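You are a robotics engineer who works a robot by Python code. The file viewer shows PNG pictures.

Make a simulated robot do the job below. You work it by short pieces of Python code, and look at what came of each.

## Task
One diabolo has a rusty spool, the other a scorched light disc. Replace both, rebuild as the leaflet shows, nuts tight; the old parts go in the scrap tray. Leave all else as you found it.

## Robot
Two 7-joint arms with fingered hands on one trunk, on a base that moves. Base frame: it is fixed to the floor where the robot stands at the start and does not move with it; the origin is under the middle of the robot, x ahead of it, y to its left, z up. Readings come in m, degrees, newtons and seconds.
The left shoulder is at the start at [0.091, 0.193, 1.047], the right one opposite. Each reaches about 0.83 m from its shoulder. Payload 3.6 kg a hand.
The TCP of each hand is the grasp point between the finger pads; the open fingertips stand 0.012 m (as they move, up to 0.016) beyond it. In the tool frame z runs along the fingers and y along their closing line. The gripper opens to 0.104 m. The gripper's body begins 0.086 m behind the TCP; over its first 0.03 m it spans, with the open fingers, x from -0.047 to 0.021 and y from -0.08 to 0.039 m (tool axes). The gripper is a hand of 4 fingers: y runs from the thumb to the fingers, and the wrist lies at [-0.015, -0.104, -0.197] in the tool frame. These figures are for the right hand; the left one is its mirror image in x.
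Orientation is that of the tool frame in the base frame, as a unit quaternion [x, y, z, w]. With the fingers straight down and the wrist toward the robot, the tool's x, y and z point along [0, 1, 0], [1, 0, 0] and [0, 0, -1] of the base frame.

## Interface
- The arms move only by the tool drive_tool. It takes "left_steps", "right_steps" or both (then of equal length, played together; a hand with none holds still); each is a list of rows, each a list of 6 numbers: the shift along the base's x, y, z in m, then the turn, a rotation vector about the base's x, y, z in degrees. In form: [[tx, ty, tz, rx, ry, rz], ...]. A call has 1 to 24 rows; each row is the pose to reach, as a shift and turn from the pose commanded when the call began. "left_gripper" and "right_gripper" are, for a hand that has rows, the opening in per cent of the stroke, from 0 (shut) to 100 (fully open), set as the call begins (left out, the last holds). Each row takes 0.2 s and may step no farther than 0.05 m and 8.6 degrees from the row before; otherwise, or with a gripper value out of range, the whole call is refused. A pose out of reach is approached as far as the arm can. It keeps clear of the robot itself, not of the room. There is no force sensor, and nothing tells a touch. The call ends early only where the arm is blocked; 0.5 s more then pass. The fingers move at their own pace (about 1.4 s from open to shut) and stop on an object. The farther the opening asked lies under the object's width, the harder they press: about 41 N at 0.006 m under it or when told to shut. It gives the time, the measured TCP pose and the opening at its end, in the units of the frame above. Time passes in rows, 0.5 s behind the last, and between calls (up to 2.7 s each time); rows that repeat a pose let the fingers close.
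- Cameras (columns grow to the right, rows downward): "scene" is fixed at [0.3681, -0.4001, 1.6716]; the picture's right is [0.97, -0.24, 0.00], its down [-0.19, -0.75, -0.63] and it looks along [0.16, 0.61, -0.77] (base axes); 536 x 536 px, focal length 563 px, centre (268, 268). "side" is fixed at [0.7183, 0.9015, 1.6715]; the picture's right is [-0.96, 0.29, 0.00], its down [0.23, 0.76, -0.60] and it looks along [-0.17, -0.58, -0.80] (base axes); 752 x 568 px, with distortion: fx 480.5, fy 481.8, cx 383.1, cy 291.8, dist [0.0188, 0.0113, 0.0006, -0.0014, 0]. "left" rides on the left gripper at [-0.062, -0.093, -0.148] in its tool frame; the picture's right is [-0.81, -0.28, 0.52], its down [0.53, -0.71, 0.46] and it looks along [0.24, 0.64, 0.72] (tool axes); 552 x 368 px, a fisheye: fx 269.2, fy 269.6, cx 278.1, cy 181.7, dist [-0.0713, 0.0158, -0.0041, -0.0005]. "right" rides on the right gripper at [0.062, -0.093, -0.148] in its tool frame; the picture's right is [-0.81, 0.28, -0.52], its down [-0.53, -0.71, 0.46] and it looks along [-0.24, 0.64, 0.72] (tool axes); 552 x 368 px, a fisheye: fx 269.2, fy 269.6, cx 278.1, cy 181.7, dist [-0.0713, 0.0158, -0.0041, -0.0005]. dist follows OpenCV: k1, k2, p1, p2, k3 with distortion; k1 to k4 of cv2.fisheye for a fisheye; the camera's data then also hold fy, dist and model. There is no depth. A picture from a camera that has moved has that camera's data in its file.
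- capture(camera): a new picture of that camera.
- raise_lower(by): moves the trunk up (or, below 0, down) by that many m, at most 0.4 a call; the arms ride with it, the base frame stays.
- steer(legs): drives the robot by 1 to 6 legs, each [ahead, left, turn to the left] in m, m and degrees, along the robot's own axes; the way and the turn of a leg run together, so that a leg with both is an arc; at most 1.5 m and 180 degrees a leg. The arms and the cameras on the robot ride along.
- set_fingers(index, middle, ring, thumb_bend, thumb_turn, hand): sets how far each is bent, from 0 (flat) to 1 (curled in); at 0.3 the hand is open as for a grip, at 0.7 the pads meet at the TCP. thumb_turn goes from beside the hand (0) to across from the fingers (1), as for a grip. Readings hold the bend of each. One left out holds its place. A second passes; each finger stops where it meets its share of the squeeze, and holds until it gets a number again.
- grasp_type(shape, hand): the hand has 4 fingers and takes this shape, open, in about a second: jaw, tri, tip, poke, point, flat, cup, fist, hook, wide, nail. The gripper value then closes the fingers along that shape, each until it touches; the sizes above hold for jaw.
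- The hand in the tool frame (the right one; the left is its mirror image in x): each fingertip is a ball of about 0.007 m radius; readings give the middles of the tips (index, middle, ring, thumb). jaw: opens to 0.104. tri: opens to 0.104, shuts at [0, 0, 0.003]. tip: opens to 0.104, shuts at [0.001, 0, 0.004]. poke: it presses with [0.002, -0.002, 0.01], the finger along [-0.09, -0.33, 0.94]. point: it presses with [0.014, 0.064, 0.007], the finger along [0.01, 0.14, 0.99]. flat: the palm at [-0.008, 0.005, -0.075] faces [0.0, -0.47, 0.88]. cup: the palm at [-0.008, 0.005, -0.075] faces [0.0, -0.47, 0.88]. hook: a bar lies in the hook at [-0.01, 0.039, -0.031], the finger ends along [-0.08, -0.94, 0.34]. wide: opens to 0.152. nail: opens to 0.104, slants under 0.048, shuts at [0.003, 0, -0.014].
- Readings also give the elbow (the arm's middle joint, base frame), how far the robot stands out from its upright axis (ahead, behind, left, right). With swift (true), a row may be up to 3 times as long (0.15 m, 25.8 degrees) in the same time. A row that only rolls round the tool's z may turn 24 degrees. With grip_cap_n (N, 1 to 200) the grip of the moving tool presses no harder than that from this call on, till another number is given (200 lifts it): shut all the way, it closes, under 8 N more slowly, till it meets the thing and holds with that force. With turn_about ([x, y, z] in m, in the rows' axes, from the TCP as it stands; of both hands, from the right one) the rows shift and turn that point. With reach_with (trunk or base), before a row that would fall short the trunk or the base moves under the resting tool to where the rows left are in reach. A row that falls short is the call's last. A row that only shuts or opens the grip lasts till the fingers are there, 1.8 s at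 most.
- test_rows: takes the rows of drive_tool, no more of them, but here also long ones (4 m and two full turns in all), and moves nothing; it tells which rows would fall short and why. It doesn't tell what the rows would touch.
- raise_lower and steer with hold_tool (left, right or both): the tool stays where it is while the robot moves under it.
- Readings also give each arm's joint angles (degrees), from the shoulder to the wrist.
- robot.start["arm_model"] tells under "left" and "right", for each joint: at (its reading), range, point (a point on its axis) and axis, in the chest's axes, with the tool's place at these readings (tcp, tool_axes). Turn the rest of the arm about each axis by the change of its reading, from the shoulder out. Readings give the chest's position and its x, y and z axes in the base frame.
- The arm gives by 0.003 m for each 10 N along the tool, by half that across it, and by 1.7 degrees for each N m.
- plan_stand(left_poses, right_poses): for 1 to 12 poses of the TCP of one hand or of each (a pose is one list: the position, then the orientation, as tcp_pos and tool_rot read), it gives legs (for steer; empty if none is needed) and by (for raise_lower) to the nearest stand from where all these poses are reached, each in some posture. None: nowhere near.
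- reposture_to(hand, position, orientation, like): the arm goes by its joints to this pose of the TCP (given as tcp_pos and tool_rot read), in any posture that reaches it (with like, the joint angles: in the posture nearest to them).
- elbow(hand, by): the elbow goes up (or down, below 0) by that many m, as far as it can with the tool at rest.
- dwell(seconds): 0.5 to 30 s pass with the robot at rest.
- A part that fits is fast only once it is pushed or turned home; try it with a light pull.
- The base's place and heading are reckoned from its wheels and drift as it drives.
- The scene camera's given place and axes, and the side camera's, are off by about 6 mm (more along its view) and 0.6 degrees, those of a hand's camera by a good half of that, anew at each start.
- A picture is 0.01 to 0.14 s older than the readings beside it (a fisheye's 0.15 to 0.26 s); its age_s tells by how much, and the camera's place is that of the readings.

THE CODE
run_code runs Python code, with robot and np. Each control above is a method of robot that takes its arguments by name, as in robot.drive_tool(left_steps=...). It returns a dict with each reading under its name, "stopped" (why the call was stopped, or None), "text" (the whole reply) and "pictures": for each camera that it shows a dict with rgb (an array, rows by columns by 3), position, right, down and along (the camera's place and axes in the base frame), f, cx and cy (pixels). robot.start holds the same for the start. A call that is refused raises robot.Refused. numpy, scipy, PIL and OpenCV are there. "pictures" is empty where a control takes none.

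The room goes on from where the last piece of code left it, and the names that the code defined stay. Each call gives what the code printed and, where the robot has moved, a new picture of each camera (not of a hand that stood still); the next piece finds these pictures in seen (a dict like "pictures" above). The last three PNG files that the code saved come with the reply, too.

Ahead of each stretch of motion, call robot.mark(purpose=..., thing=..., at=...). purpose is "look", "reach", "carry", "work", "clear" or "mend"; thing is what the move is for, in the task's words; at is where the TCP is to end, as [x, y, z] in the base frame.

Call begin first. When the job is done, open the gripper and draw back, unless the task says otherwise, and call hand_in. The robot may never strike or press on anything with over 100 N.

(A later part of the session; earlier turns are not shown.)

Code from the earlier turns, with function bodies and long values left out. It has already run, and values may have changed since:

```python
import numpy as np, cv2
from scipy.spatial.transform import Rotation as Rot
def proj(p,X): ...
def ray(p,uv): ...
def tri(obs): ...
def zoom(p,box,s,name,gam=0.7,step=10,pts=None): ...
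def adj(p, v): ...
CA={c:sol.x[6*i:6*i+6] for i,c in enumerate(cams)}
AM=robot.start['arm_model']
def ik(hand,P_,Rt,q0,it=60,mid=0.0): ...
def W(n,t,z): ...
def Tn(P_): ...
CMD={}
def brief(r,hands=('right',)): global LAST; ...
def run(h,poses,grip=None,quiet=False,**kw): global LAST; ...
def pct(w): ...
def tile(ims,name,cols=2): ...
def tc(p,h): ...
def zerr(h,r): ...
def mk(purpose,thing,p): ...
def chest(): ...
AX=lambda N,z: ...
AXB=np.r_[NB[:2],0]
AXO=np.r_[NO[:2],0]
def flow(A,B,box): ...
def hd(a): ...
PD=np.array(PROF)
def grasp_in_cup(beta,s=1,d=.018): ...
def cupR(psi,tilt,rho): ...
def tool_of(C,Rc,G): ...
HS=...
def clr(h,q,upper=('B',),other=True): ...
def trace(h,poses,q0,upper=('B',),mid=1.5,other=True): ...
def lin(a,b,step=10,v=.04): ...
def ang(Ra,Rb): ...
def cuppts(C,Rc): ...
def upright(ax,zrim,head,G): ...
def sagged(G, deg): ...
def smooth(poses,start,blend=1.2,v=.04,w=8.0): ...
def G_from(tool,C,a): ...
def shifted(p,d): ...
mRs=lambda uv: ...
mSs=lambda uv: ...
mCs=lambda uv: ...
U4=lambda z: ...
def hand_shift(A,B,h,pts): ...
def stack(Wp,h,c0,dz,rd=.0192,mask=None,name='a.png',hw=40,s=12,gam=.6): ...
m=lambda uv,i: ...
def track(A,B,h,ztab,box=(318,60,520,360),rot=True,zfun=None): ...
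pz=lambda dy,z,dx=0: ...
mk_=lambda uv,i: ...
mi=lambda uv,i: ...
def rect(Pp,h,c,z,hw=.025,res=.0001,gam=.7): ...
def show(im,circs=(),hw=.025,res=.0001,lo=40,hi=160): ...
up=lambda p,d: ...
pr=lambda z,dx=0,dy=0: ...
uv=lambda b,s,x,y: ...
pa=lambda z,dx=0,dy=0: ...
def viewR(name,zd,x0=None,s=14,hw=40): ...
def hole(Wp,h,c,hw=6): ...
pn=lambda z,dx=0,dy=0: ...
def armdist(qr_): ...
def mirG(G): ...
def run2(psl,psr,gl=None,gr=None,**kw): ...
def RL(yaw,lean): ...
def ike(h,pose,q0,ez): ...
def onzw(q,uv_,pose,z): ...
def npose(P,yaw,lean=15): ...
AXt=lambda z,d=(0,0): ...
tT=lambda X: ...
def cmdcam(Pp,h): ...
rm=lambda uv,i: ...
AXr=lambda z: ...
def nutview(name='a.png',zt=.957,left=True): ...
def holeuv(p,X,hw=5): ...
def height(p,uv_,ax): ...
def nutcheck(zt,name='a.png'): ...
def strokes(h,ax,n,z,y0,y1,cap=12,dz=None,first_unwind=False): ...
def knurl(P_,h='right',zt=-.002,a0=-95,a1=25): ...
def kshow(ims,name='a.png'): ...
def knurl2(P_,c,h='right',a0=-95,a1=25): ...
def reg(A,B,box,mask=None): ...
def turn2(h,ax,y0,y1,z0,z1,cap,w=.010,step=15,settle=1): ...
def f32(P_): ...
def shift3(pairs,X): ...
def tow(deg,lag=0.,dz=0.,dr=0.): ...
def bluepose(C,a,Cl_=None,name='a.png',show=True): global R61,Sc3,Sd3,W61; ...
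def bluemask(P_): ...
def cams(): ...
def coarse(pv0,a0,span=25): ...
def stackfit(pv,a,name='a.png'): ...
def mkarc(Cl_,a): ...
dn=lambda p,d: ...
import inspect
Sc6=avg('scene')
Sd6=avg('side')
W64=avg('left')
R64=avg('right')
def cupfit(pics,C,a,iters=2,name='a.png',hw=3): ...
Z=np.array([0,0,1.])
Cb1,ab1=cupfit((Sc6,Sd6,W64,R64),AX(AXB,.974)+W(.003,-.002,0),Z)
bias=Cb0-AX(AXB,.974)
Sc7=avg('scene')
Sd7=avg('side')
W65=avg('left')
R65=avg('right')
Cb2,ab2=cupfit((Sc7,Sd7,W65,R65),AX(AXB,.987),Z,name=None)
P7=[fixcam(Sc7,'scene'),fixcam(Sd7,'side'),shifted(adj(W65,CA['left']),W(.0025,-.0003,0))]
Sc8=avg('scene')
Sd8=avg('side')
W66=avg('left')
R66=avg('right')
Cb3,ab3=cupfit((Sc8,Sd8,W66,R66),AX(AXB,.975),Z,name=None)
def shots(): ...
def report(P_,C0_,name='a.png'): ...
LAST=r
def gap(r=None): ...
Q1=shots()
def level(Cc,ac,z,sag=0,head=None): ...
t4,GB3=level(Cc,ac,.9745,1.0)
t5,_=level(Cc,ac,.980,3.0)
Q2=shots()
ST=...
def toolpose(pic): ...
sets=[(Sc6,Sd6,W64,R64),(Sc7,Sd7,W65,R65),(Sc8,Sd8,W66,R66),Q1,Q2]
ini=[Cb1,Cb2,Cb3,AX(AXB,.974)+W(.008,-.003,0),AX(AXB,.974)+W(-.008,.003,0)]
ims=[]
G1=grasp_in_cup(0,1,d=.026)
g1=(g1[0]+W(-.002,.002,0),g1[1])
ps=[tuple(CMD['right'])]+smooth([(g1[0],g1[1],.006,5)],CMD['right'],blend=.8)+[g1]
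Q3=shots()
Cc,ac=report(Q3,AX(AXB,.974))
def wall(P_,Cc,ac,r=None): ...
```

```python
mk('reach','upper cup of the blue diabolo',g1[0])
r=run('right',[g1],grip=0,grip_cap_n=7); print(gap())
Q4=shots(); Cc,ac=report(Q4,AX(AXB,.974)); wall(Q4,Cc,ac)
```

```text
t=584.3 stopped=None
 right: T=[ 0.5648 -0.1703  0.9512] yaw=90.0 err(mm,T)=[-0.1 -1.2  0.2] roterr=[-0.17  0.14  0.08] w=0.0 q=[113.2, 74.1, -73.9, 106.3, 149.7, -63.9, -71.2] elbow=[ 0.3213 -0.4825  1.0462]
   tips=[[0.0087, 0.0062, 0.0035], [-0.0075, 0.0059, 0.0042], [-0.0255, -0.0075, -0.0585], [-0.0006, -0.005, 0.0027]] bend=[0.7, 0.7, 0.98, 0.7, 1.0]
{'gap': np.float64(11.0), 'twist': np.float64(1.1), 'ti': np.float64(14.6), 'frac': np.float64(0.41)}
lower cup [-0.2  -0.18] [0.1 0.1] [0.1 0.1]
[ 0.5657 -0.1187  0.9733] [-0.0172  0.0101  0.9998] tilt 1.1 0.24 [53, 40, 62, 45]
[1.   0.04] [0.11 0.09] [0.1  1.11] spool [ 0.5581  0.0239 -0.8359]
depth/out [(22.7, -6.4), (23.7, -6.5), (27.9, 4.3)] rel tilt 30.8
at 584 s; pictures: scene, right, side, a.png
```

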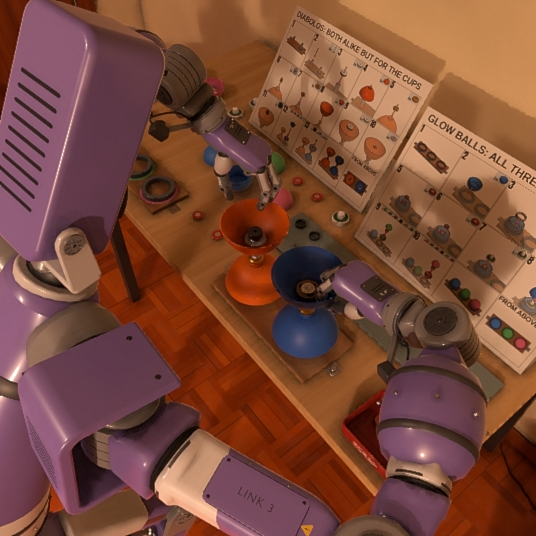

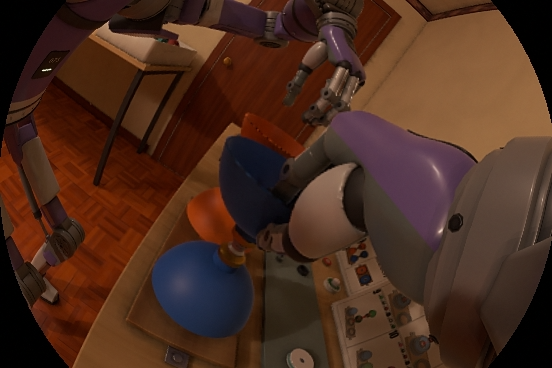

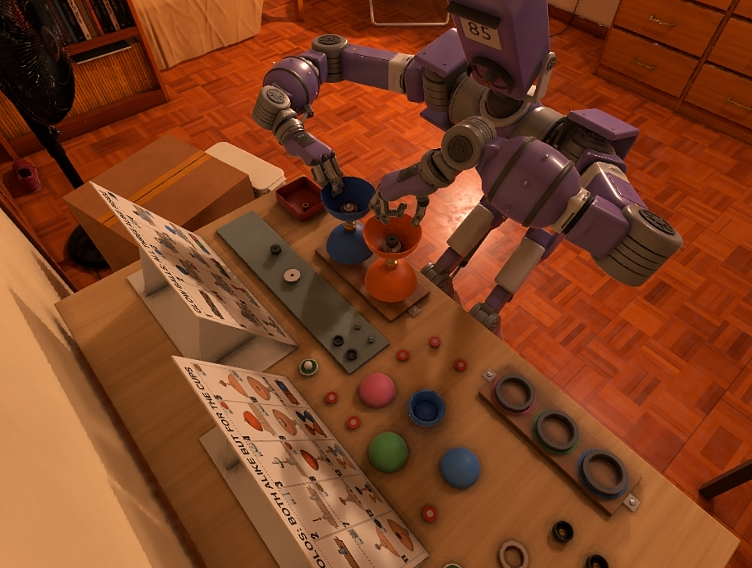

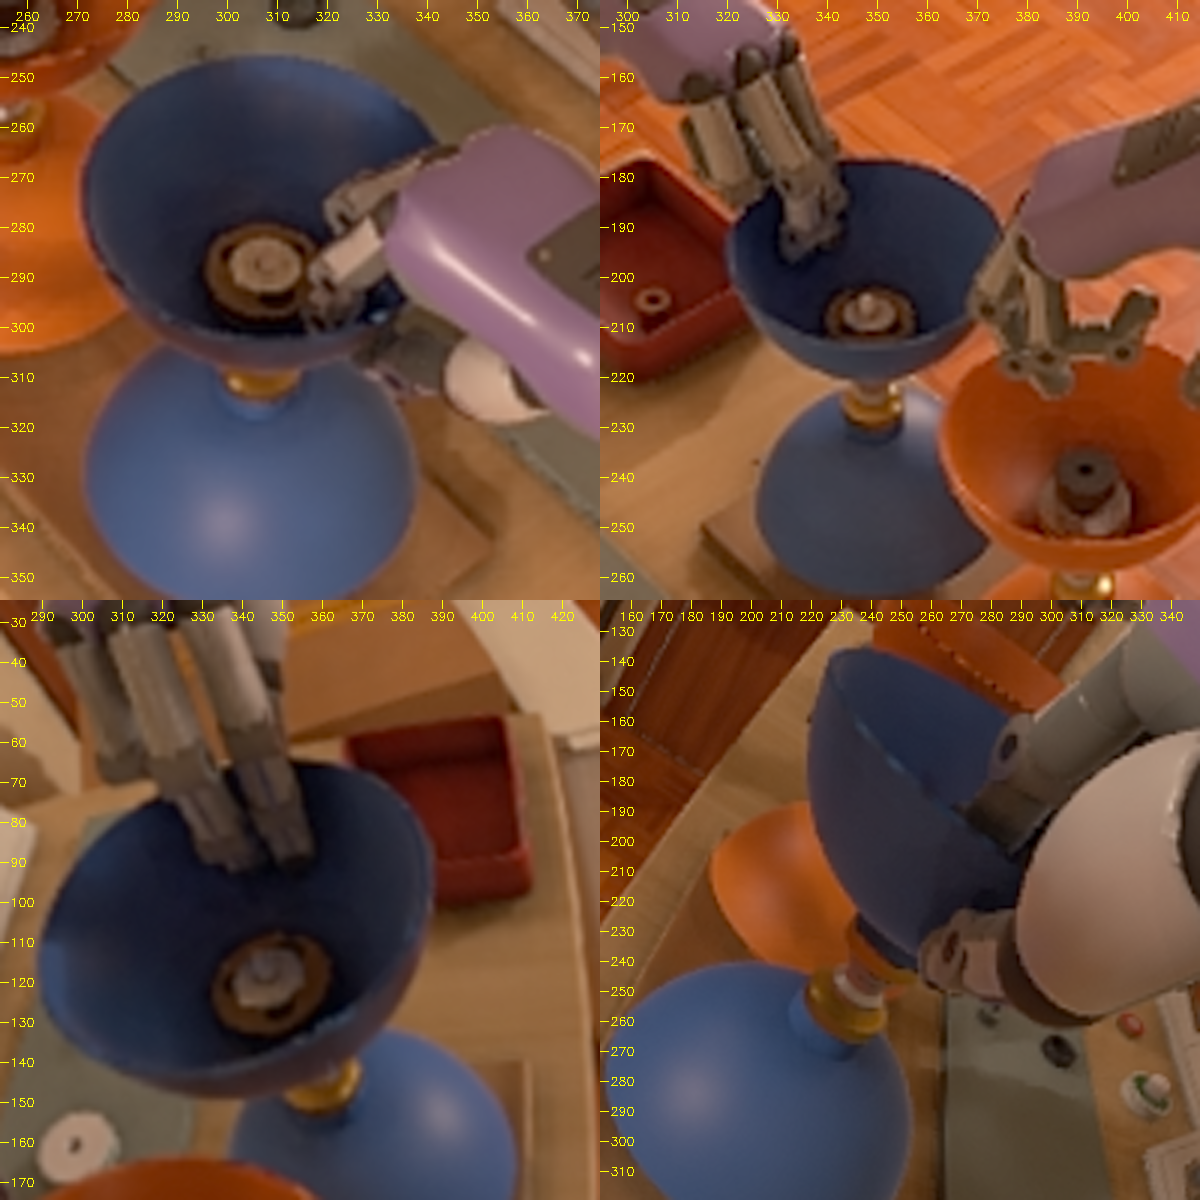

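```python
t6,GB4=level(Cc,ac,.982,4.0,head=-90)
mk('work','upper cup of the blue diabolo',t6[0])
t6a,_=level(Cc,ac,.977,3.5,head=-90)
r=run('right',smooth([(t6a[0],t6a[1],.003,2.5),(t6[0],t6[1],.004,2)],CMD['right'],blend=.6)+[t6],grip_cap_n=7); print(gap())
Q5=shots(); Cc,ac=report(Q5,AX(AXB,.980)); wall(Q5,Cc,ac)
```

```text
head -90 rel tilt 31.1 move [ 2.0634 -1.3988  6.9441] [4.6049 0.7288 0.7872]
head -90 rel tilt 31.1 move [ 2.0633 -1.3738  1.9616] [4.1049 0.7253 0.7903]
t=585.7 stopped=None
 right: T=[ 0.5676 -0.1731  0.9582] yaw=90.1 err(mm,T)=[ 0.6 -2.6  0.2] roterr=[-0.16  0.19 -0.06] w=0.0 q=[110.9, 73.9, -72.7, 103.8, 154.8, -65.3, -75.0] elbow=[ 0.3217 -0.4847  1.0411]
   tips=[[0.0083, 0.0054, 0.0034], [-0.0084, 0.0077, 0.0039], [-0.0254, -0.0054, -0.0659], [0.0001, -0.0021, 0.0021]] bend=[0.7, 0.7, 1.0, 0.7, 1.0]
{'gap': np.float64(8.5), 'twist': np.float64(-7.8), 'ti': np.float64(11.2), 'frac': np.float64(0.58)}
lower cup [-0.09 -0.17] [0.08 0.11] [0.09 0.08]
[ 0.5626 -0.1205  0.9782] [ 0.0205 -0.0336  0.9992] tilt 2.3 0.41 [51, 10, 48, 30]
[-2.97 -1.88] [0.1 0.1] [1.1  3.08] spool [-0.9428  4.1267  0.8928]
depth/out [(18.9, -6.6), (17.9, -7.3), (21.8, 1.1)] rel tilt 32.8
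at 586 s; pictures: scene, right, side, a.png
```

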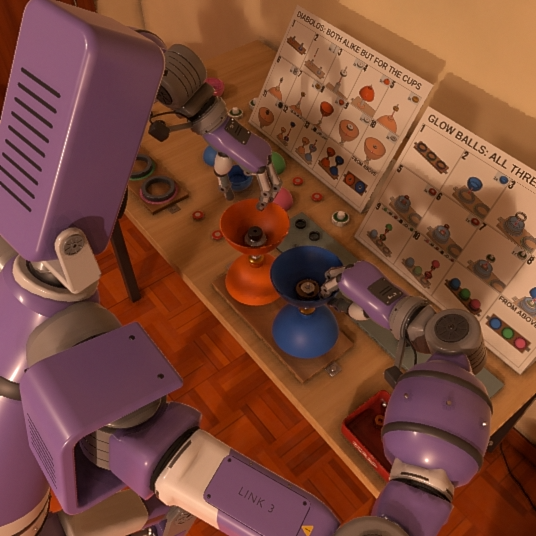

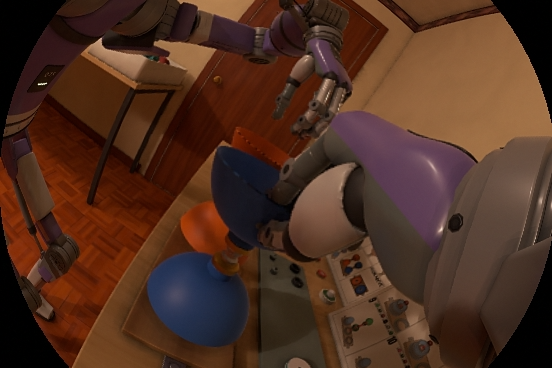

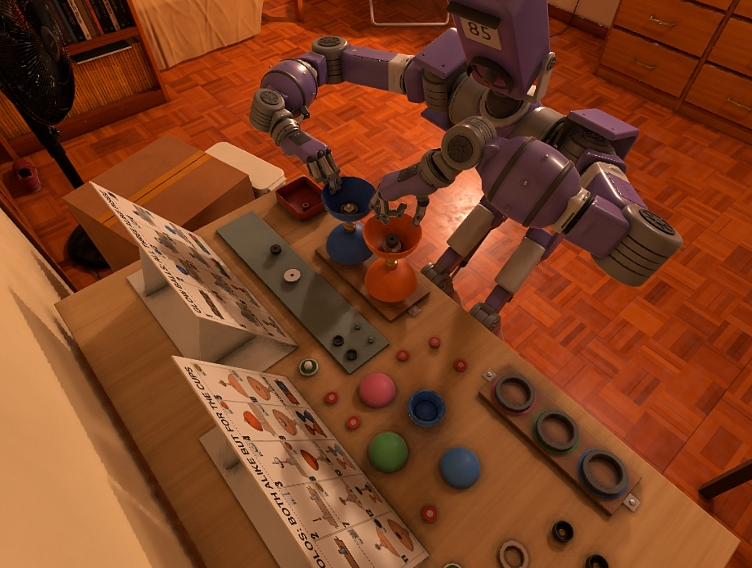

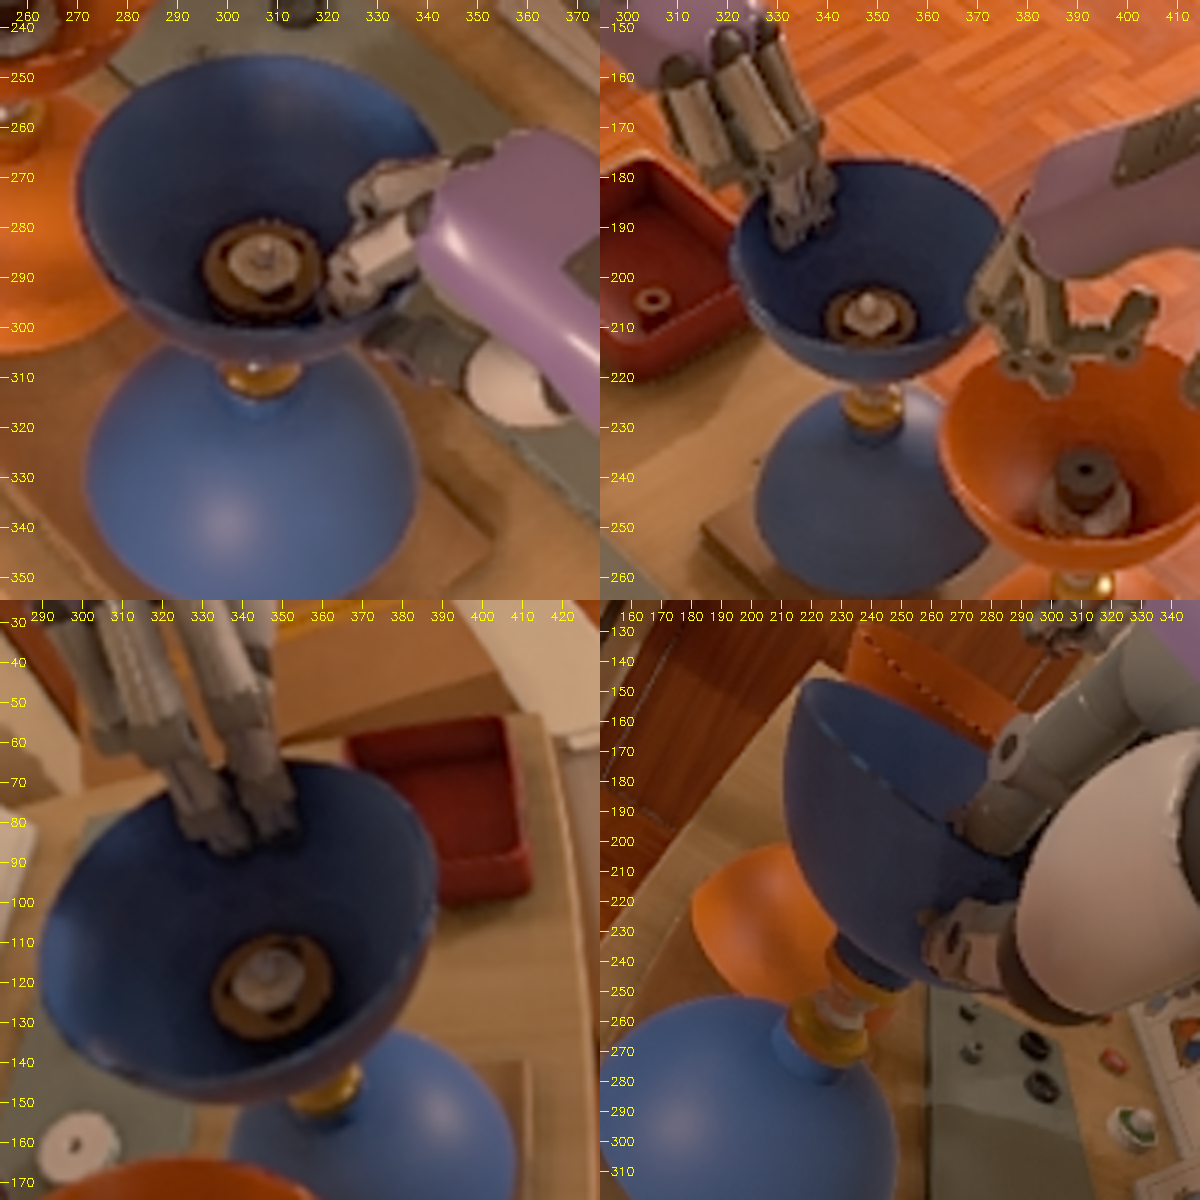

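```python
C5,a5=cupfit(Q5,AX(AXB,.9735)+W(-.002,.002,0),Z,name='b.png'); wall(Q5,C5-bias,a5)
print('washer',shift3([(Q4[0],Q5[0],P7[0],6),(Q4[1],Q5[1],P7[1],6),(Q4[2],Q5[2],P7[2],9)],AX(AXB,.937)))
print('far rim',flow(Q4[2],Q5[2],(355,58,385,80)),'near rim',flow(Q4[2],Q5[2],(300,135,345,153)),zerr('right',LAST))
tile([zoom(q[2],(280,50,400,160),5,None,gam=.55) for q in (Q4,Q5)]+[zoom(q[3],(200,130,320,280),5,None,gam=.55) for q in (Q4,Q5)],'a.png')
```

```text
[ 0.5652 -0.1169  0.9734] [-0.0219  0.0352  0.9991] tilt 2.4 0.18 [49, 40, 70, 44]
depth/out [(17.1, -4.8), (16.7, -6.4), (20.8, 2.3)] rel tilt 36.8
[ 0.07 -0.81] [0.08 0.21] [0.1  0.19] washer (array([0.3245, 0.7697, 0.4538]), [array([-0.2,  0.3]), array([ 0. , -0.1]), array([-0.5,  0.1])])
far rim [0.02 0.04] near rim [-0.84  1.1 ] (np.float64(0.2), np.float64(-0.3))
at 586 s; pictures: b.png, a.png
```

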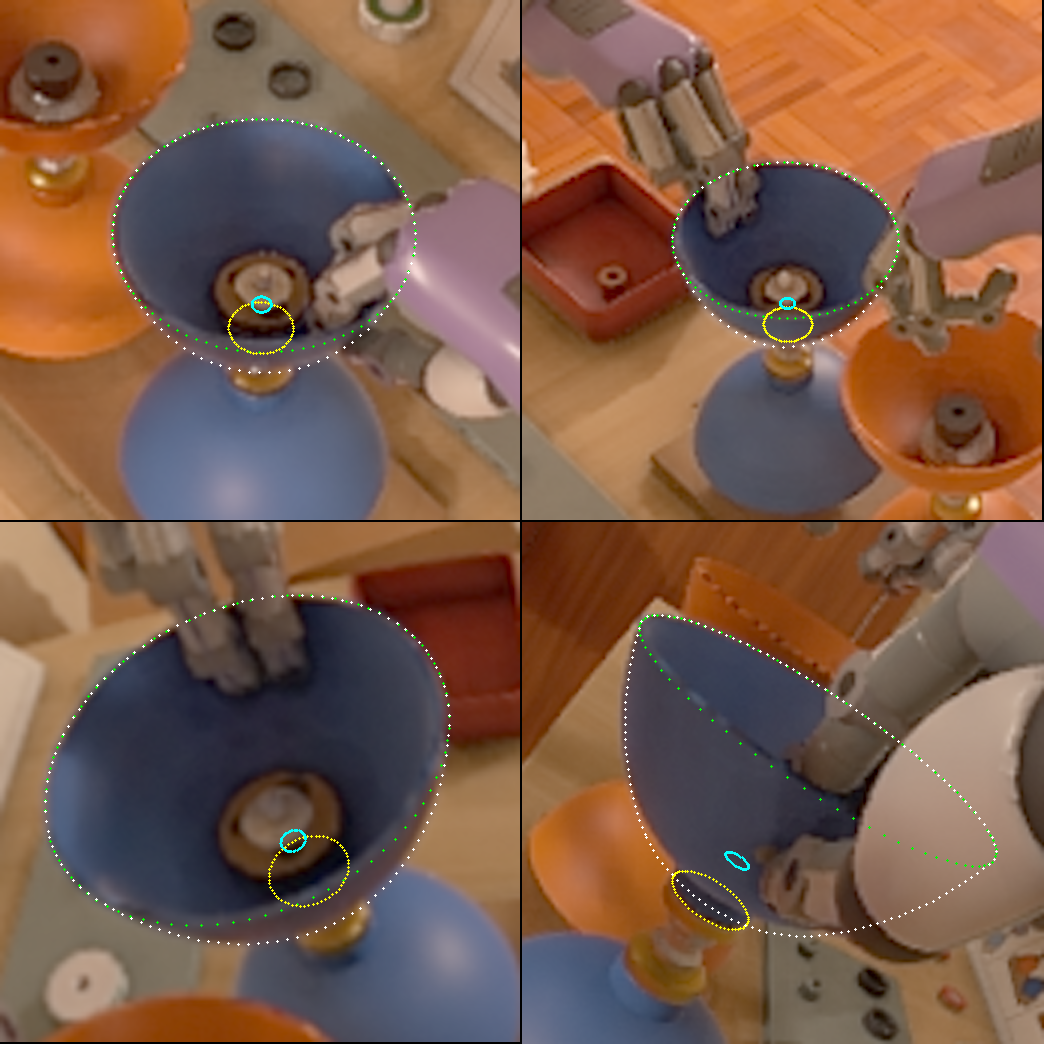

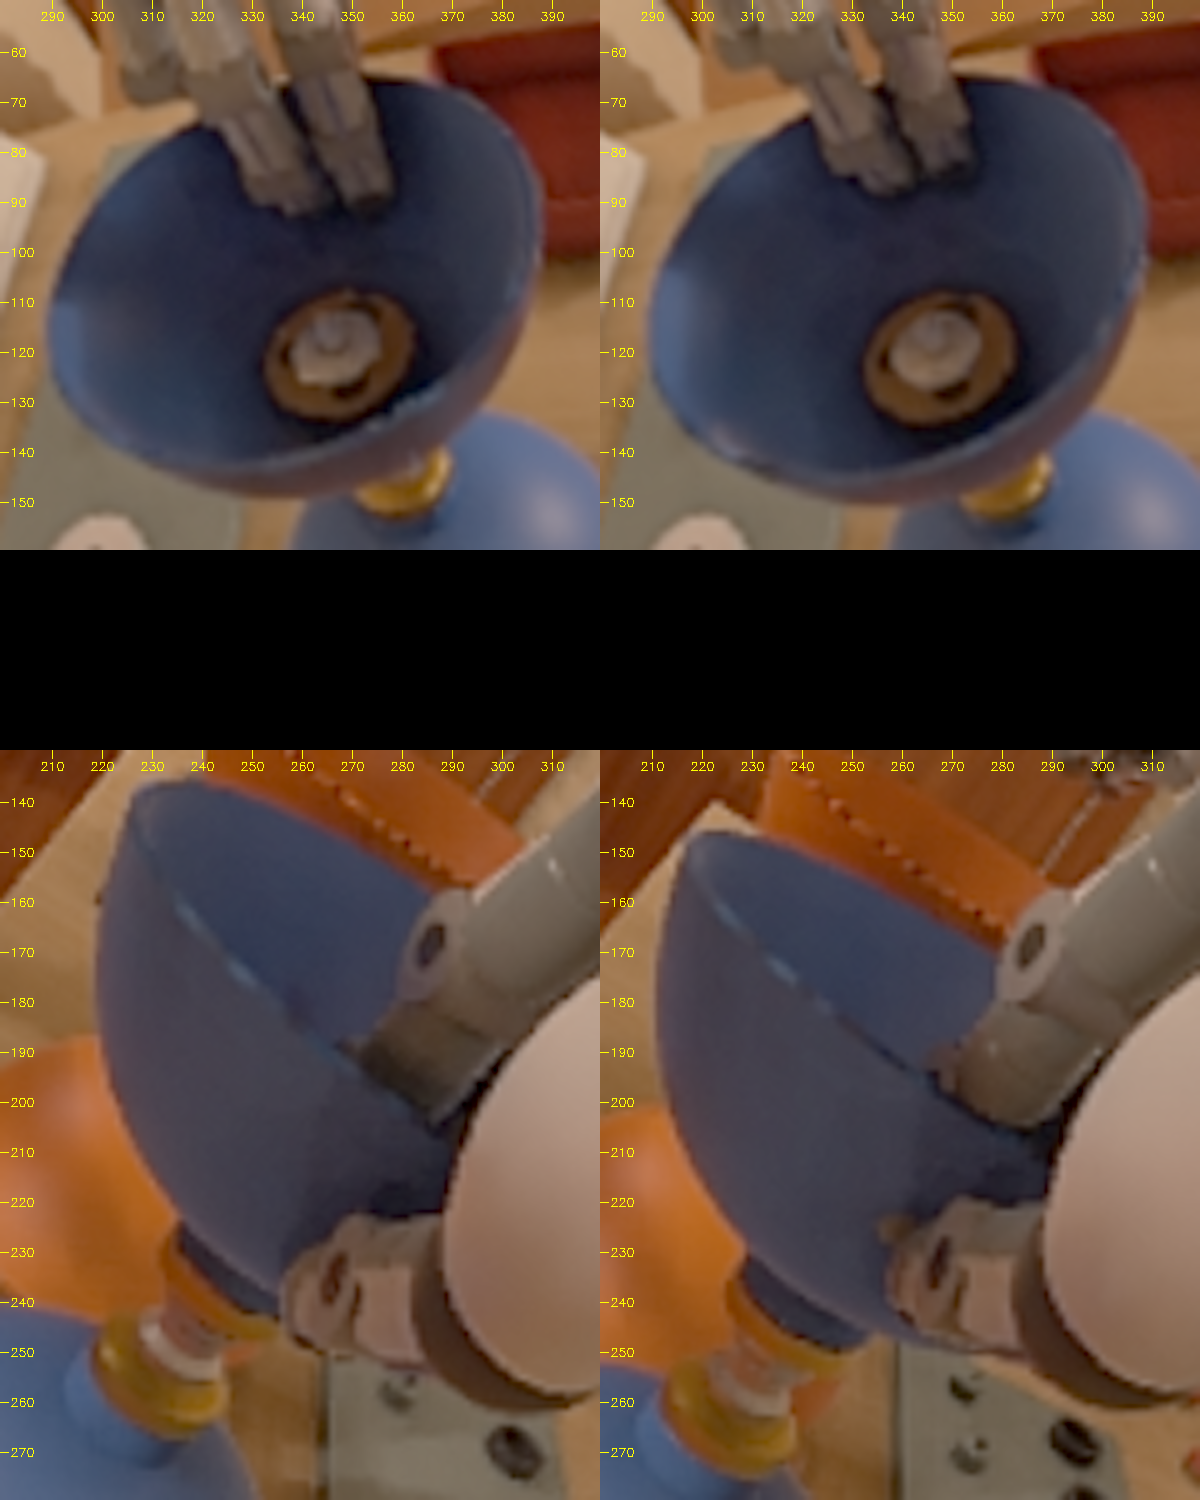

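```python
print(Tn(AX(AXO,0)), AM['right']['range'])
```

```text
[0.5678 0.0232 0.    ] [[-66.0, 170.0], [-23.0, 147.0], [-147.0, 147.0], [2.0, 144.0], [-164.0, 164.0], [-115.0, 115.0], [-172.0, 172.0]]
at 586 s; pictures: none, as the robot has not moved
```

```python
print(HS)
WF=np.array([[x,y,z,.009] for x in (.008,-.011,-.031) for y,z in ((.066,-.002),(.069,-.02),(.068,-.04),(.055,-.06))]+[[0,-.066,-.002,.009],[0,-.062,-.025,.01],[0,-.055,-.05,.012]])
def Gwide(beta=0,dep=.012):
    # cup frame: x = toward the fingers, z = axis.  tool y = cup x, tool z = -axis, tool x = y x z
    Rg=np.c_[[0,1,0],[1,0,0],[0,0,-1.]]@Rot.from_euler('y',beta,degrees=True).as_matrix()
    return np.array([0,0,-dep])-Rg@np.array([-.0055,0,-.002]),Rg
def wpour(land,psi,tilt,rho,G,gap=.004,back=.0):
    Rp,low=cupR(psi,tilt,rho); Cp=land-back*hd(psi)-.06*low; P=cuppts(Cp,Rp); tl=tool_of(Cp,Rp,G); F=tl[0]+WF[:,:3]@tl[1].T
    dz=max(land[2]+gap-P[:,2].min(),(land[2]+.004-(F[:,2]-WF[:,3])).max()); Cp=Cp+[0,0,dz]
    return tool_of(Cp,Rp,G),Cp,Rp,(cuppts(Cp,Rp)[:,2].min()-land[2])
q0=np.array(LAST['right_joint angles']); cp,ca=chest(); rg=np.array(AM['right']['range'])
res=[]
for rho in (-75,-60,60,75):
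  for beta in (0,15,25):
    b=beta*(1 if rho<0 else -1); G=Gwide(b)
    for psi in range(0,360,30):
        land=W(.725,-.33,.787); tl,Cp,Rp,drop=wpour(land,psi,102,rho,G)
        best=None
        for qi in (q0,np.array([60,40,-30,90,60,-20,-20.]),np.array([80,80,-60,90,-60,20,60.]),np.array([80,80,-60,90,60,20,100.])):
            q,e=ik('right',ca.T@(tl[0]-cp),ca.T@tl[1],qi,it=50,mid=1.5)
            if e<.001:
                c=clr('right',q,(),False); mg=np.min(np.minimum(q-rg[:,0],rg[:,1]-q)); s=min(min(c.values()),.03)+min(mg,25)/1500
                if best is None or s>best[0]: best=(s,round(mg),{k:round(v,3) for k,v in c.items() if v<.04},q.round())
        if best and best[0]>.012: print(rho,b,psi,'drop',round(drop,3),'zup',round(tl[1][2,2],2),best[1:])
```

```text
[[ 0.     0.02  -0.02   0.018]
 [ 0.    -0.025 -0.03   0.016]
 [-0.015  0.025 -0.05   0.028]
 [ 0.002 -0.04  -0.06   0.022]
 [-0.012  0.005 -0.095  0.035]
 [-0.012 -0.03  -0.12   0.035]
 [-0.015 -0.07  -0.15   0.045]
 [-0.015 -0.104 -0.197  0.055]
 [ 0.062 -0.093 -0.148  0.025]]
-75 0 210 drop 0.004 zup 0.21 (41, {'table': 0.015, 'tray': 0.015}, array([ 90.,  64., -79.,  59.,   6.,  74., -45.]))
-75 15 120 drop 0.004 zup -0.04 (27, {'table': 0.004, 'B': 0.004, 'tray': 0.02}, array([ 113.,   54., -107.,  114.,   -7.,  -88.,   10.]))
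-75 15 210 drop 0.004 zup -0.04 (51, {'table': 0.026, 'tray': 0.03}, array([ 68.,  64., -37.,  71., -28.,  64., -13.]))
-75 25 60 drop 0.004 zup -0.21 (5, {'table': 0.03, 'B': 0.036, 'leaf': 0.017}, array([ 123.,   16., -117.,   53.,   48., -110.,   30.]))
-75 25 90 drop 0.004 zup -0.21 (14, {'table': 0.03, 'B': 0.006}, array([ 131.,   31., -124.,   92.,   35., -101.,   33.]))
-75 25 120 drop 0.004 zup -0.21 (29, {'table': 0.03, 'B': 0.014, 'tray': 0.038}, array([105.,  56., -90., 115.,   1., -86.,   5.]))
-75 25 150 drop 0.004 zup -0.21 (24, {'table': 0.03, 'tray': 0.004}, array([ 94.,  74., -80., 120.,  -4., -44.,  -5.]))
-75 25 180 drop 0.004 zup -0.21 (38, {'table': 0.03, 'tray': 0.006}, array([ 67.,  80., -49., 106., -49.,   9.,  29.]))
-75 25 210 drop 0.004 zup -0.21 (55, {}, array([ 73.,  68., -42.,  77., -35.,  60.,  -0.]))
-60 0 180 drop 0.005 zup 0.21 (43, {'table': -0.001, 'tray': 0.002}, array([ 50.,  75., -37., 101.,  22.,  15., -75.]))
-60 0 210 drop 0.005 zup 0.21 (49, {'table': 0.014, 'tray': 0.017}, array([ 63.,  60., -30.,  69., -30.,  66., -36.]))
-60 15 150 drop 0.004 zup -0.02 (24, {'table': 0.029, 'tray': 0.003}, array([ 95.,  71., -84., 120.,  -8., -52., -19.]))
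-60 15 180 drop 0.004 zup -0.02 (35, {'table': 0.029, 'tray': 0.007}, array([ 67.,  80., -52., 109.,  38.,  -3., -76.]))
-60 15 210 drop 0.004 zup -0.02 (62, {'table': 0.032, 'tray': 0.025}, array([ 65.,  69., -37.,  82., -34.,  52., -19.]))
-60 15 240 drop 0.004 zup -0.02 (11, {'table': 0.032}, array([ 103.,   47.,  -70.,   26.,  148., -104.,  139.]))
-60 25 60 drop 0.004 zup -0.17 (6, {'table': 0.035, 'leaf': 0.008}, array([ 120.,   11., -111.,   37.,   50., -109.,   11.]))
-60 25 90 drop 0.004 zup -0.17 (8, {'table': 0.035, 'B': 0.022}, array([ 122.,   32., -106.,   84.,   34., -107.,   11.]))
-60 25 120 drop 0.004 zup -0.17 (23, {'table': 0.035, 'B': 0.006}, array([113.,  50., -96., 110.,  14., -92.,  -5.]))
-60 25 150 drop 0.004 zup -0.17 (24, {'table': 0.035, 'tray': 0.026}, array([102.,  70., -86., 120.,   8., -57., -22.]))
-60 25 180 drop 0.004 zup -0.17 (32, {'table': 0.035, 'tray': 0.026}, array([  78.,   80.,  -59.,  112., -130.,   15.,  101.]))
-60 25 210 drop 0.004 zup -0.17 (56, {'table': 0.035, 'tray': 0.036}, array([ 72.,  73., -44.,  88., -42.,  46.,  -2.]))
-60 25 240 drop 0.004 zup -0.17 (20, {'table': 0.035}, array([ 94.,  53., -49.,  46., -49.,  95., -24.]))
60 0 240 drop 0.015 zup 0.21 (38, {'table': 0.014, 'tray': 0.004}, array([ 40.,  54.,  -4.,  90., 126., -28.,  48.]))
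60 0 270 drop 0.015 zup 0.21 (26, {'table': 0.014, 'tray': 0.014}, array([  72.,   38.,    4.,   47.,  -71.,   86., -146.]))
60 -15 210 drop 0.008 zup -0.02 (1, {'table': 0.021, 'tray': 0.022}, array([  35.,   63.,  -10.,  112., -163.,   27.,  -19.]))
60 -15 240 drop 0.008 zup -0.02 (56, {'table': 0.021, 'tray': 0.033}, array([ 47.,  54.,  -3.,  86., 108., -43.,  56.]))
60 -15 270 drop 0.008 zup -0.02 (29, {'table': 0.021}, array([ 84.,  46., -23.,  39., 119., -86.,  23.]))
60 -25 120 drop 0.006 zup -0.17 (4, {'table': 0.027, 'B': 0.015}, array([ 131.,   27., -124.,   85.,   57., -111., -111.]))
60 -25 180 drop 0.006 zup -0.17 (7, {'table': 0.019, 'B': 0.037, 'tray': 0.028}, array([ 54., -16.,  29., 121.,  -9., -65.,  91.]))
60 -25 210 drop 0.006 zup -0.17 (33, {'table': 0.024, 'tray': 0.013}, array([ 47.,  18.,  24., 111.,  39., -68.,  86.]))
60 -25 240 drop 0.006 zup -0.17 (59, {'table': 0.027}, array([ 53.,  52.,  -1.,  84.,  96., -56.,  58.]))
60 -25 270 drop 0.006 zup -0.17 (25, {'table': 0.027}, array([ 90.,  45., -26.,  37., 111., -90.,  19.]))
75 0 270 drop 0.004 zup 0.21 (29, {'table': 0.0, 'tray': 0.006}, array([ 70.,  43., -13.,  44., 135., -77.,  12.]))
75 -15 180 drop 0.004 zup -0.04 (6, {'table': 0.023, 'B': 0.032, 'tray': 0.011}, array([ 65.,  58., -53., 117., 158.,  82.,  11.]))
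75 -15 210 drop 0.004 zup -0.04 (13, {'table': 0.023, 'tray': 0.009}, array([ 70.,  77., -63., 113., 151.,  38.,  29.]))
75 -15 240 drop 0.004 zup -0.04 (47, {'table': 0.023, 'tray': 0.014}, array([ 41.,  55.,  -4.,  90., 117., -29.,  37.]))
75 -15 270 drop 0.004 zup -0.04 (37, {'table': 0.023, 'tray': 0.039}, array([ 75.,  47., -19.,  47., 127., -77.,  11.]))
75 -25 120 drop 0.004 zup -0.21 (1, {'table': 0.032, 'B': 0.015}, array([ 130.,   20., -130.,   74.,   64., -114., -122.]))
75 -25 180 drop 0.004 zup -0.21 (11, {'table': 0.032, 'tray': 0.029}, array([ 104.,   65.,  -95.,  119.,   -2.,  -83., -161.]))
75 -25 210 drop 0.004 zup -0.21 (30, {'table': 0.013, 'tray': 0.003}, array([ 45.,   9.,  26., 114.,  30., -60.,  73.]))
75 -25 240 drop 0.004 zup -0.21 (53, {'table': 0.032, 'tray': 0.035}, array([ 44.,  54.,  -1.,  91.,  98., -39.,  48.]))
75 -25 270 drop 0.004 zup -0.21 (37, {'table': 0.032}, array([ 78.,  49., -22.,  50., 120., -78.,  11.]))
at 586 s; pictures: none, as the robot has not moved
```

```python
def Gwide(beta=0,dep=.014,cx=-.008):
    Rg=np.c_[[0,1,0],[1,0,0],[0,0,-1.]]@Rot.from_euler('y',beta,degrees=True).as_matrix()
    return np.array([0,0,-dep])-Rg@np.array([cx,0,-.002]),Rg
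GW=Gwide(20); gw=upright(AXB,.974,45,GW); prew=(gw[0]+[0,0,.042],gw[1]); print(Tn(gw[0]),Tn(gw[1][:,2]))
p0,R0=CMD['right']; out=(p0-.036*R0[:,2]+[0,0,.008],R0)
ps=[(p0,R0)]+smooth([(out[0],out[1],.016),(prew[0]+[0,0,.004],prew[1],.03)],CMD['right'],blend=1.2)
q,em,mg,wo,qs=trace('right',ps+lin(ps[-1],gw),LAST['right_joint angles'],upper=('O',)); print(len(ps),em,mg,wo,q.round())
print([tuple(np.round(Tn(p[0]),3)) for p in ps[:8]])
mk('mend','upper cup of the blue diabolo',prew[0])
r=run('right',ps,grip=pct(.03),grip_cap_n=7)
r=robot.grasp_type(shape='wide',hand='right'); LAST=r; brief(r,('right',))
Q6=shots(); Cc,ac=report(Q6,AX(AXB,.974),name=None) if False else (None,None)
tile([zoom(Q6[0],(245,195,405,355),4,None),zoom(Q6[1],(280,110,440,270),4,None),zoom(Q6[2],(260,0,420,160),4,None),zoom(Q6[3],(110,60,410,360),2,None)],'a.png')
```

```text
[ 0.5611 -0.1151  0.9609] [-0.2418  0.2418 -0.9397]
12 0.0 10 {'table': 0.165, 'B': 0.02, 'O': 0.052, 'leaf': 0.234, 'tray': 0.157, 'balls': 0.34, 'arm': 0.095} [120.  64. -67. 120. 107. -66.  18.]
[(np.float64(0.567), np.float64(-0.17), np.float64(0.958)), (np.float64(0.567), np.float64(-0.174), np.float64(0.964)), (np.float64(0.567), np.float64(-0.181), np.float64(0.977)), (np.float64(0.568), np.float64(-0.188), np.float64(0.99)), (np.float64(0.567), np.float64(-0.184), np.float64(0.996)), (np.float64(0.566), np.float64(-0.173), np.float64(0.998)), (np.float64(0.565), np.float64(-0.163), np.float64(1.0)), (np.float64(0.564), np.float64(-0.152), np.float64(1.001))]
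t=589.9 stopped=None
 right: T=[ 0.5602 -0.1158  1.0061] yaw=44.9 err(mm,T)=[-0.9 -0.7 -0.8] roterr=[ 0.18  0.03 -0.09] w=0.0284 q=[138.4, 63.9, -80.8, 117.3, 115.4, -65.6, 16.9] elbow=[ 0.3658 -0.4589  1.1017]
   tips=[[0.0093, 0.0228, 0.0039], [-0.0087, 0.0217, 0.004], [-0.0252, -0.0072, -0.0562], [0.0001, -0.0229, 0.003]] bend=[0.58, 0.59, 0.95, 0.6, 1.0]
t=590.8 stopped=None
 right: T=[ 0.5603 -0.1161  1.006 ] yaw=44.9 err(mm,T)=[-0.8 -1.  -0.9] roterr=[ 0.27 -0.03 -0.11] w=0.1498 q=[138.3, 64.0, -80.8, 117.4, 115.4, -65.5, 16.7] elbow=[ 0.3658 -0.4589  1.1017]
   tips=[[0.0064, 0.0811, -0.013], [-0.0112, 0.0806, -0.012], [-0.0288, 0.0744, -0.0105], [0.0005, -0.0821, -0.0138]] bend=[0.15, 0.17, 0.2, 0.0, 1.0]
at 591 s; pictures: scene, right, side, a.png
```

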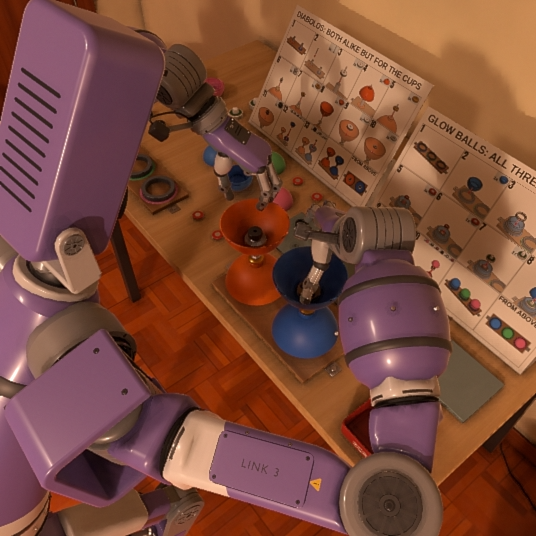

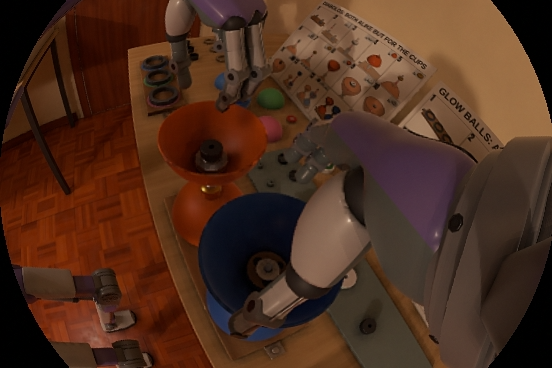

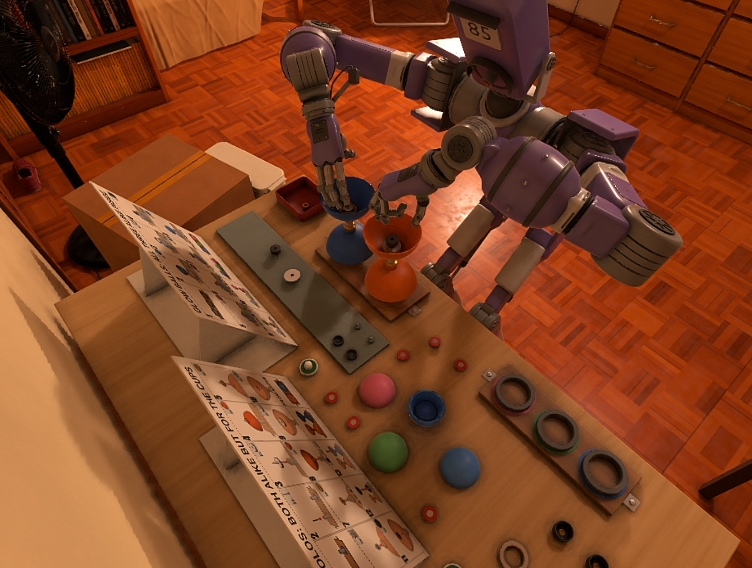

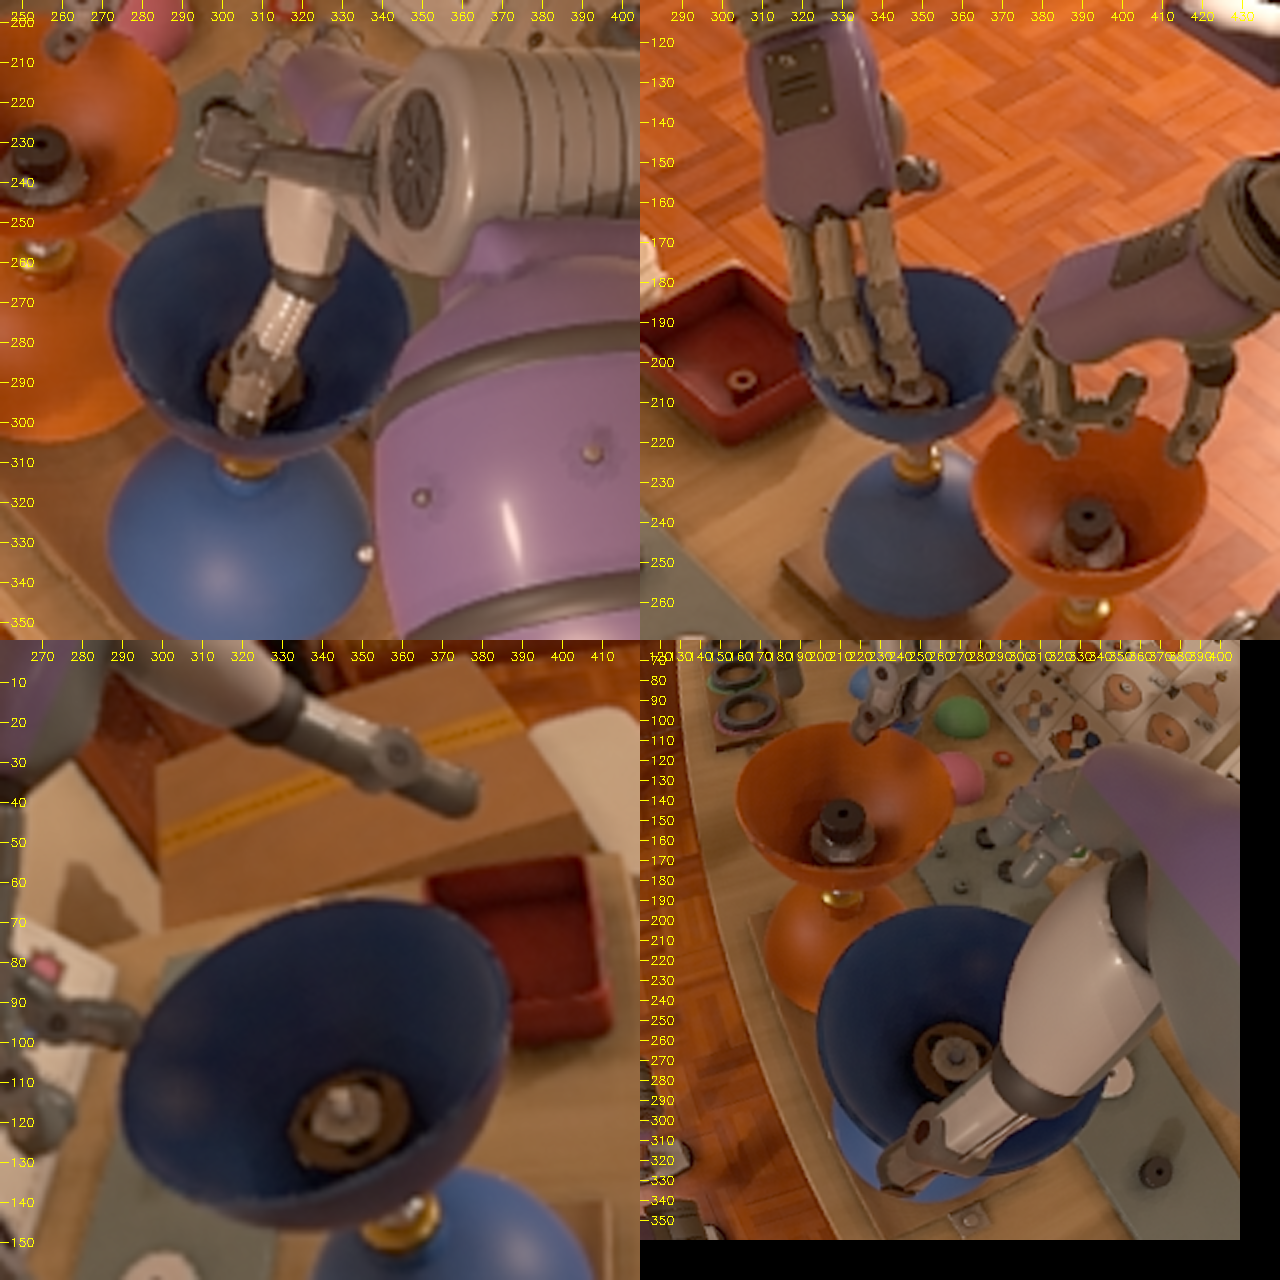

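```python
pL=shifted(adj(Q6[2],CA['left']),W(.0025,-.0003,0)); pt,Rt=CMD['right']; qR=cmdcam(Q6[3],'right')
def onplane(p,uv,x):
    o,d=p['position'],ray(p,uv); d=np.ravel(d); o2=Rt.T@(o-pt); d2=Rt.T@d; s=(x-o2[0])/d2[0]; return np.round(o2+s*d2,4)
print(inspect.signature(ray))
tips=np.array([pt+Rt@np.array(t_) for t_ in LAST['right_fingertips']])
tile([zoom(Q6[2],(210,0,400,150),6,None,gam=.6,pts=proj(pL,tips))],'a.png',cols=1)
tile([zoom(Q6[3],(210,110,390,350),4,None,gam=.6,pts=proj(qR,tips))],'b.png',cols=1)
```

```text
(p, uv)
at 591 s; pictures: a.png, b.png
```

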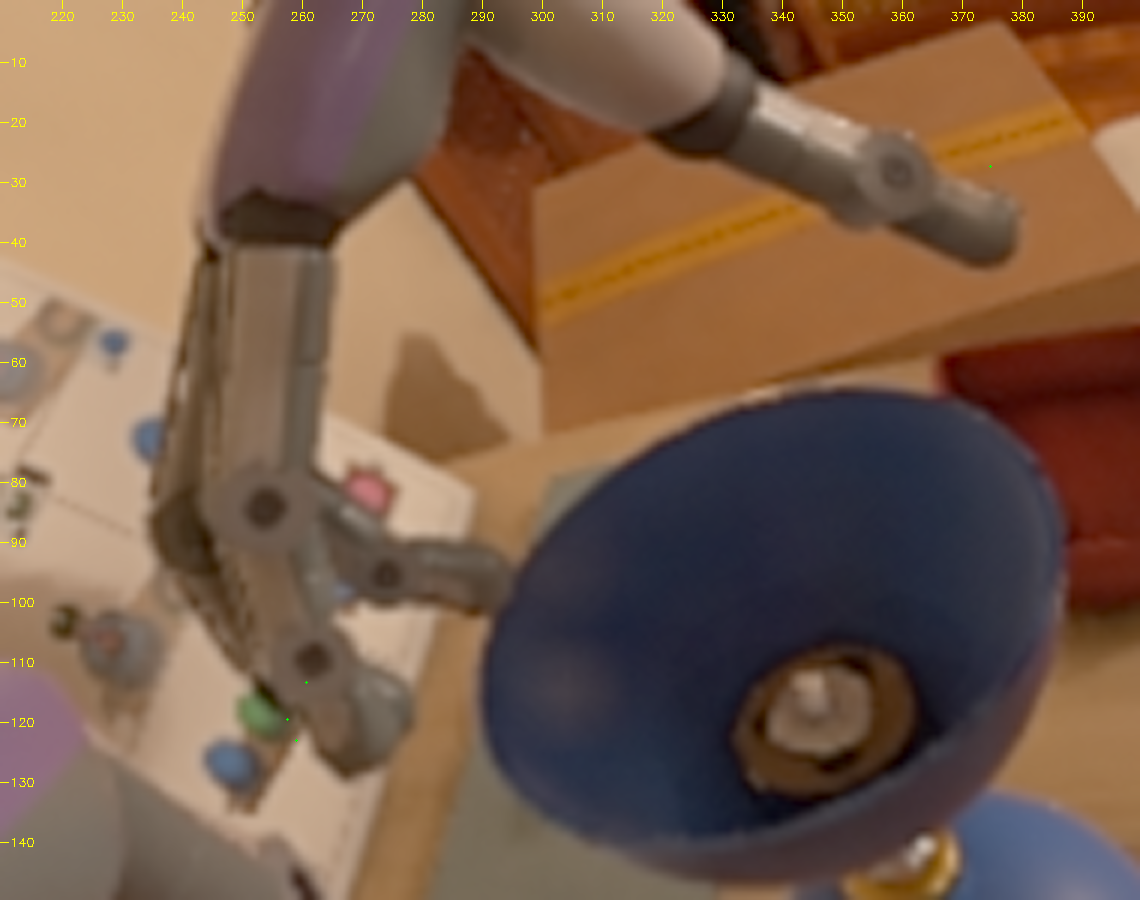

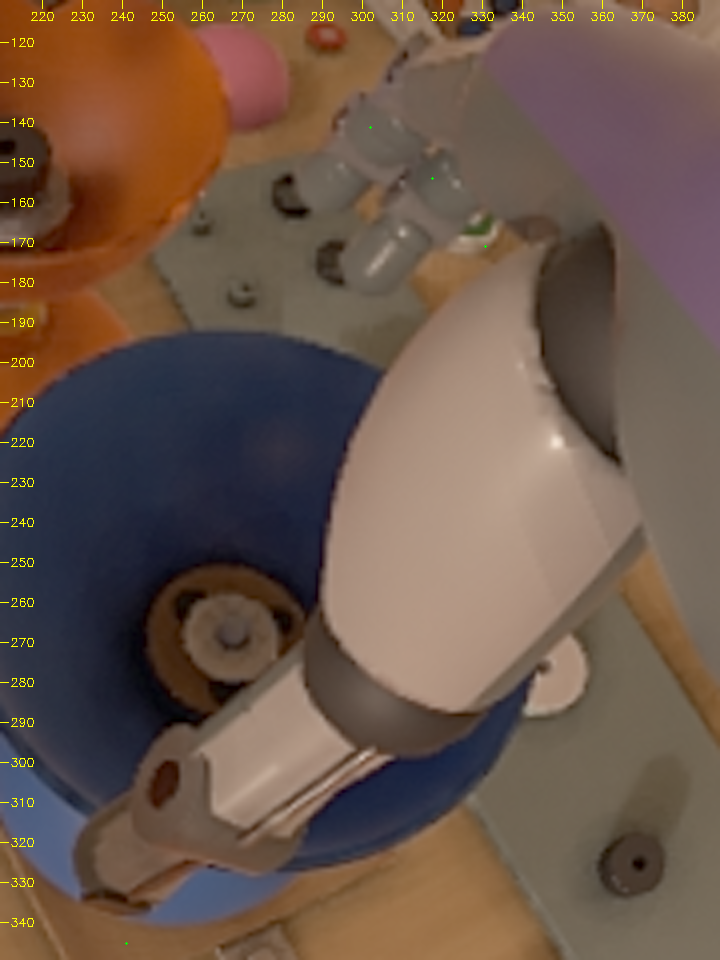

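```python
for nm,uv,x in (('iMCP',(255.5,37),.015),('iPIP',(253.8,84.3),.015),('iDIP',(261.7,109.5),.014),('iTip',(267.5,122.5),.007),('tMCP',(328,17),.004),('tIP',(359.3,28.5),.008),('tTip',(373,37.5),.0)):
    print(nm,onplane(pL,uv,x))
X,res=tri([(pL,np.array([359.3,28.5])),(qR,np.array([250.3,305.5]))]); print('tIP tri',np.round(Rt.T@(X-pt),4),res)
X,res=tri([(pL,np.array([373,37.5])),(qR,np.array([238,327.]))]); print('tTip tri',np.round(Rt.T@(X-pt),4),res)
X,res=tri([(pL,np.array([267.5,122.5])),(qR,np.array([290,156.]))]); print('iTip tri',np.round(Rt.T@(X-pt),4),res)
print(Q6[2]['age_s'],Q6[3]['age_s'],Q6[0]['age_s'],Q6[1]['age_s'])
```

```text
iMCP [ 0.015   0.0311 -0.0778]
iPIP [ 0.015   0.0607 -0.0454]
iDIP [ 0.014   0.0706 -0.0227]
iTip [ 0.007   0.0749 -0.0078]
tMCP [ 0.004  -0.0406 -0.0516]
tIP [ 0.008  -0.0603 -0.024 ]
tTip [ 0.     -0.0728 -0.0054]
tIP tri [ 0.0074 -0.0607 -0.0239] [array([0., 0.]), array([ 0.1, -0. ])]
tTip tri [ 0.0026 -0.0715 -0.0061] [array([ 0.1, -0. ]), array([ 0.2, -0.1])]
iTip tri [ 0.0071  0.0724 -0.0046] [array([4.1, 0.7]), array([ 3.5, -3.2])]
0.202 0.25 0.09 0.105
at 591 s; pictures: none, as the robot has not moved
```

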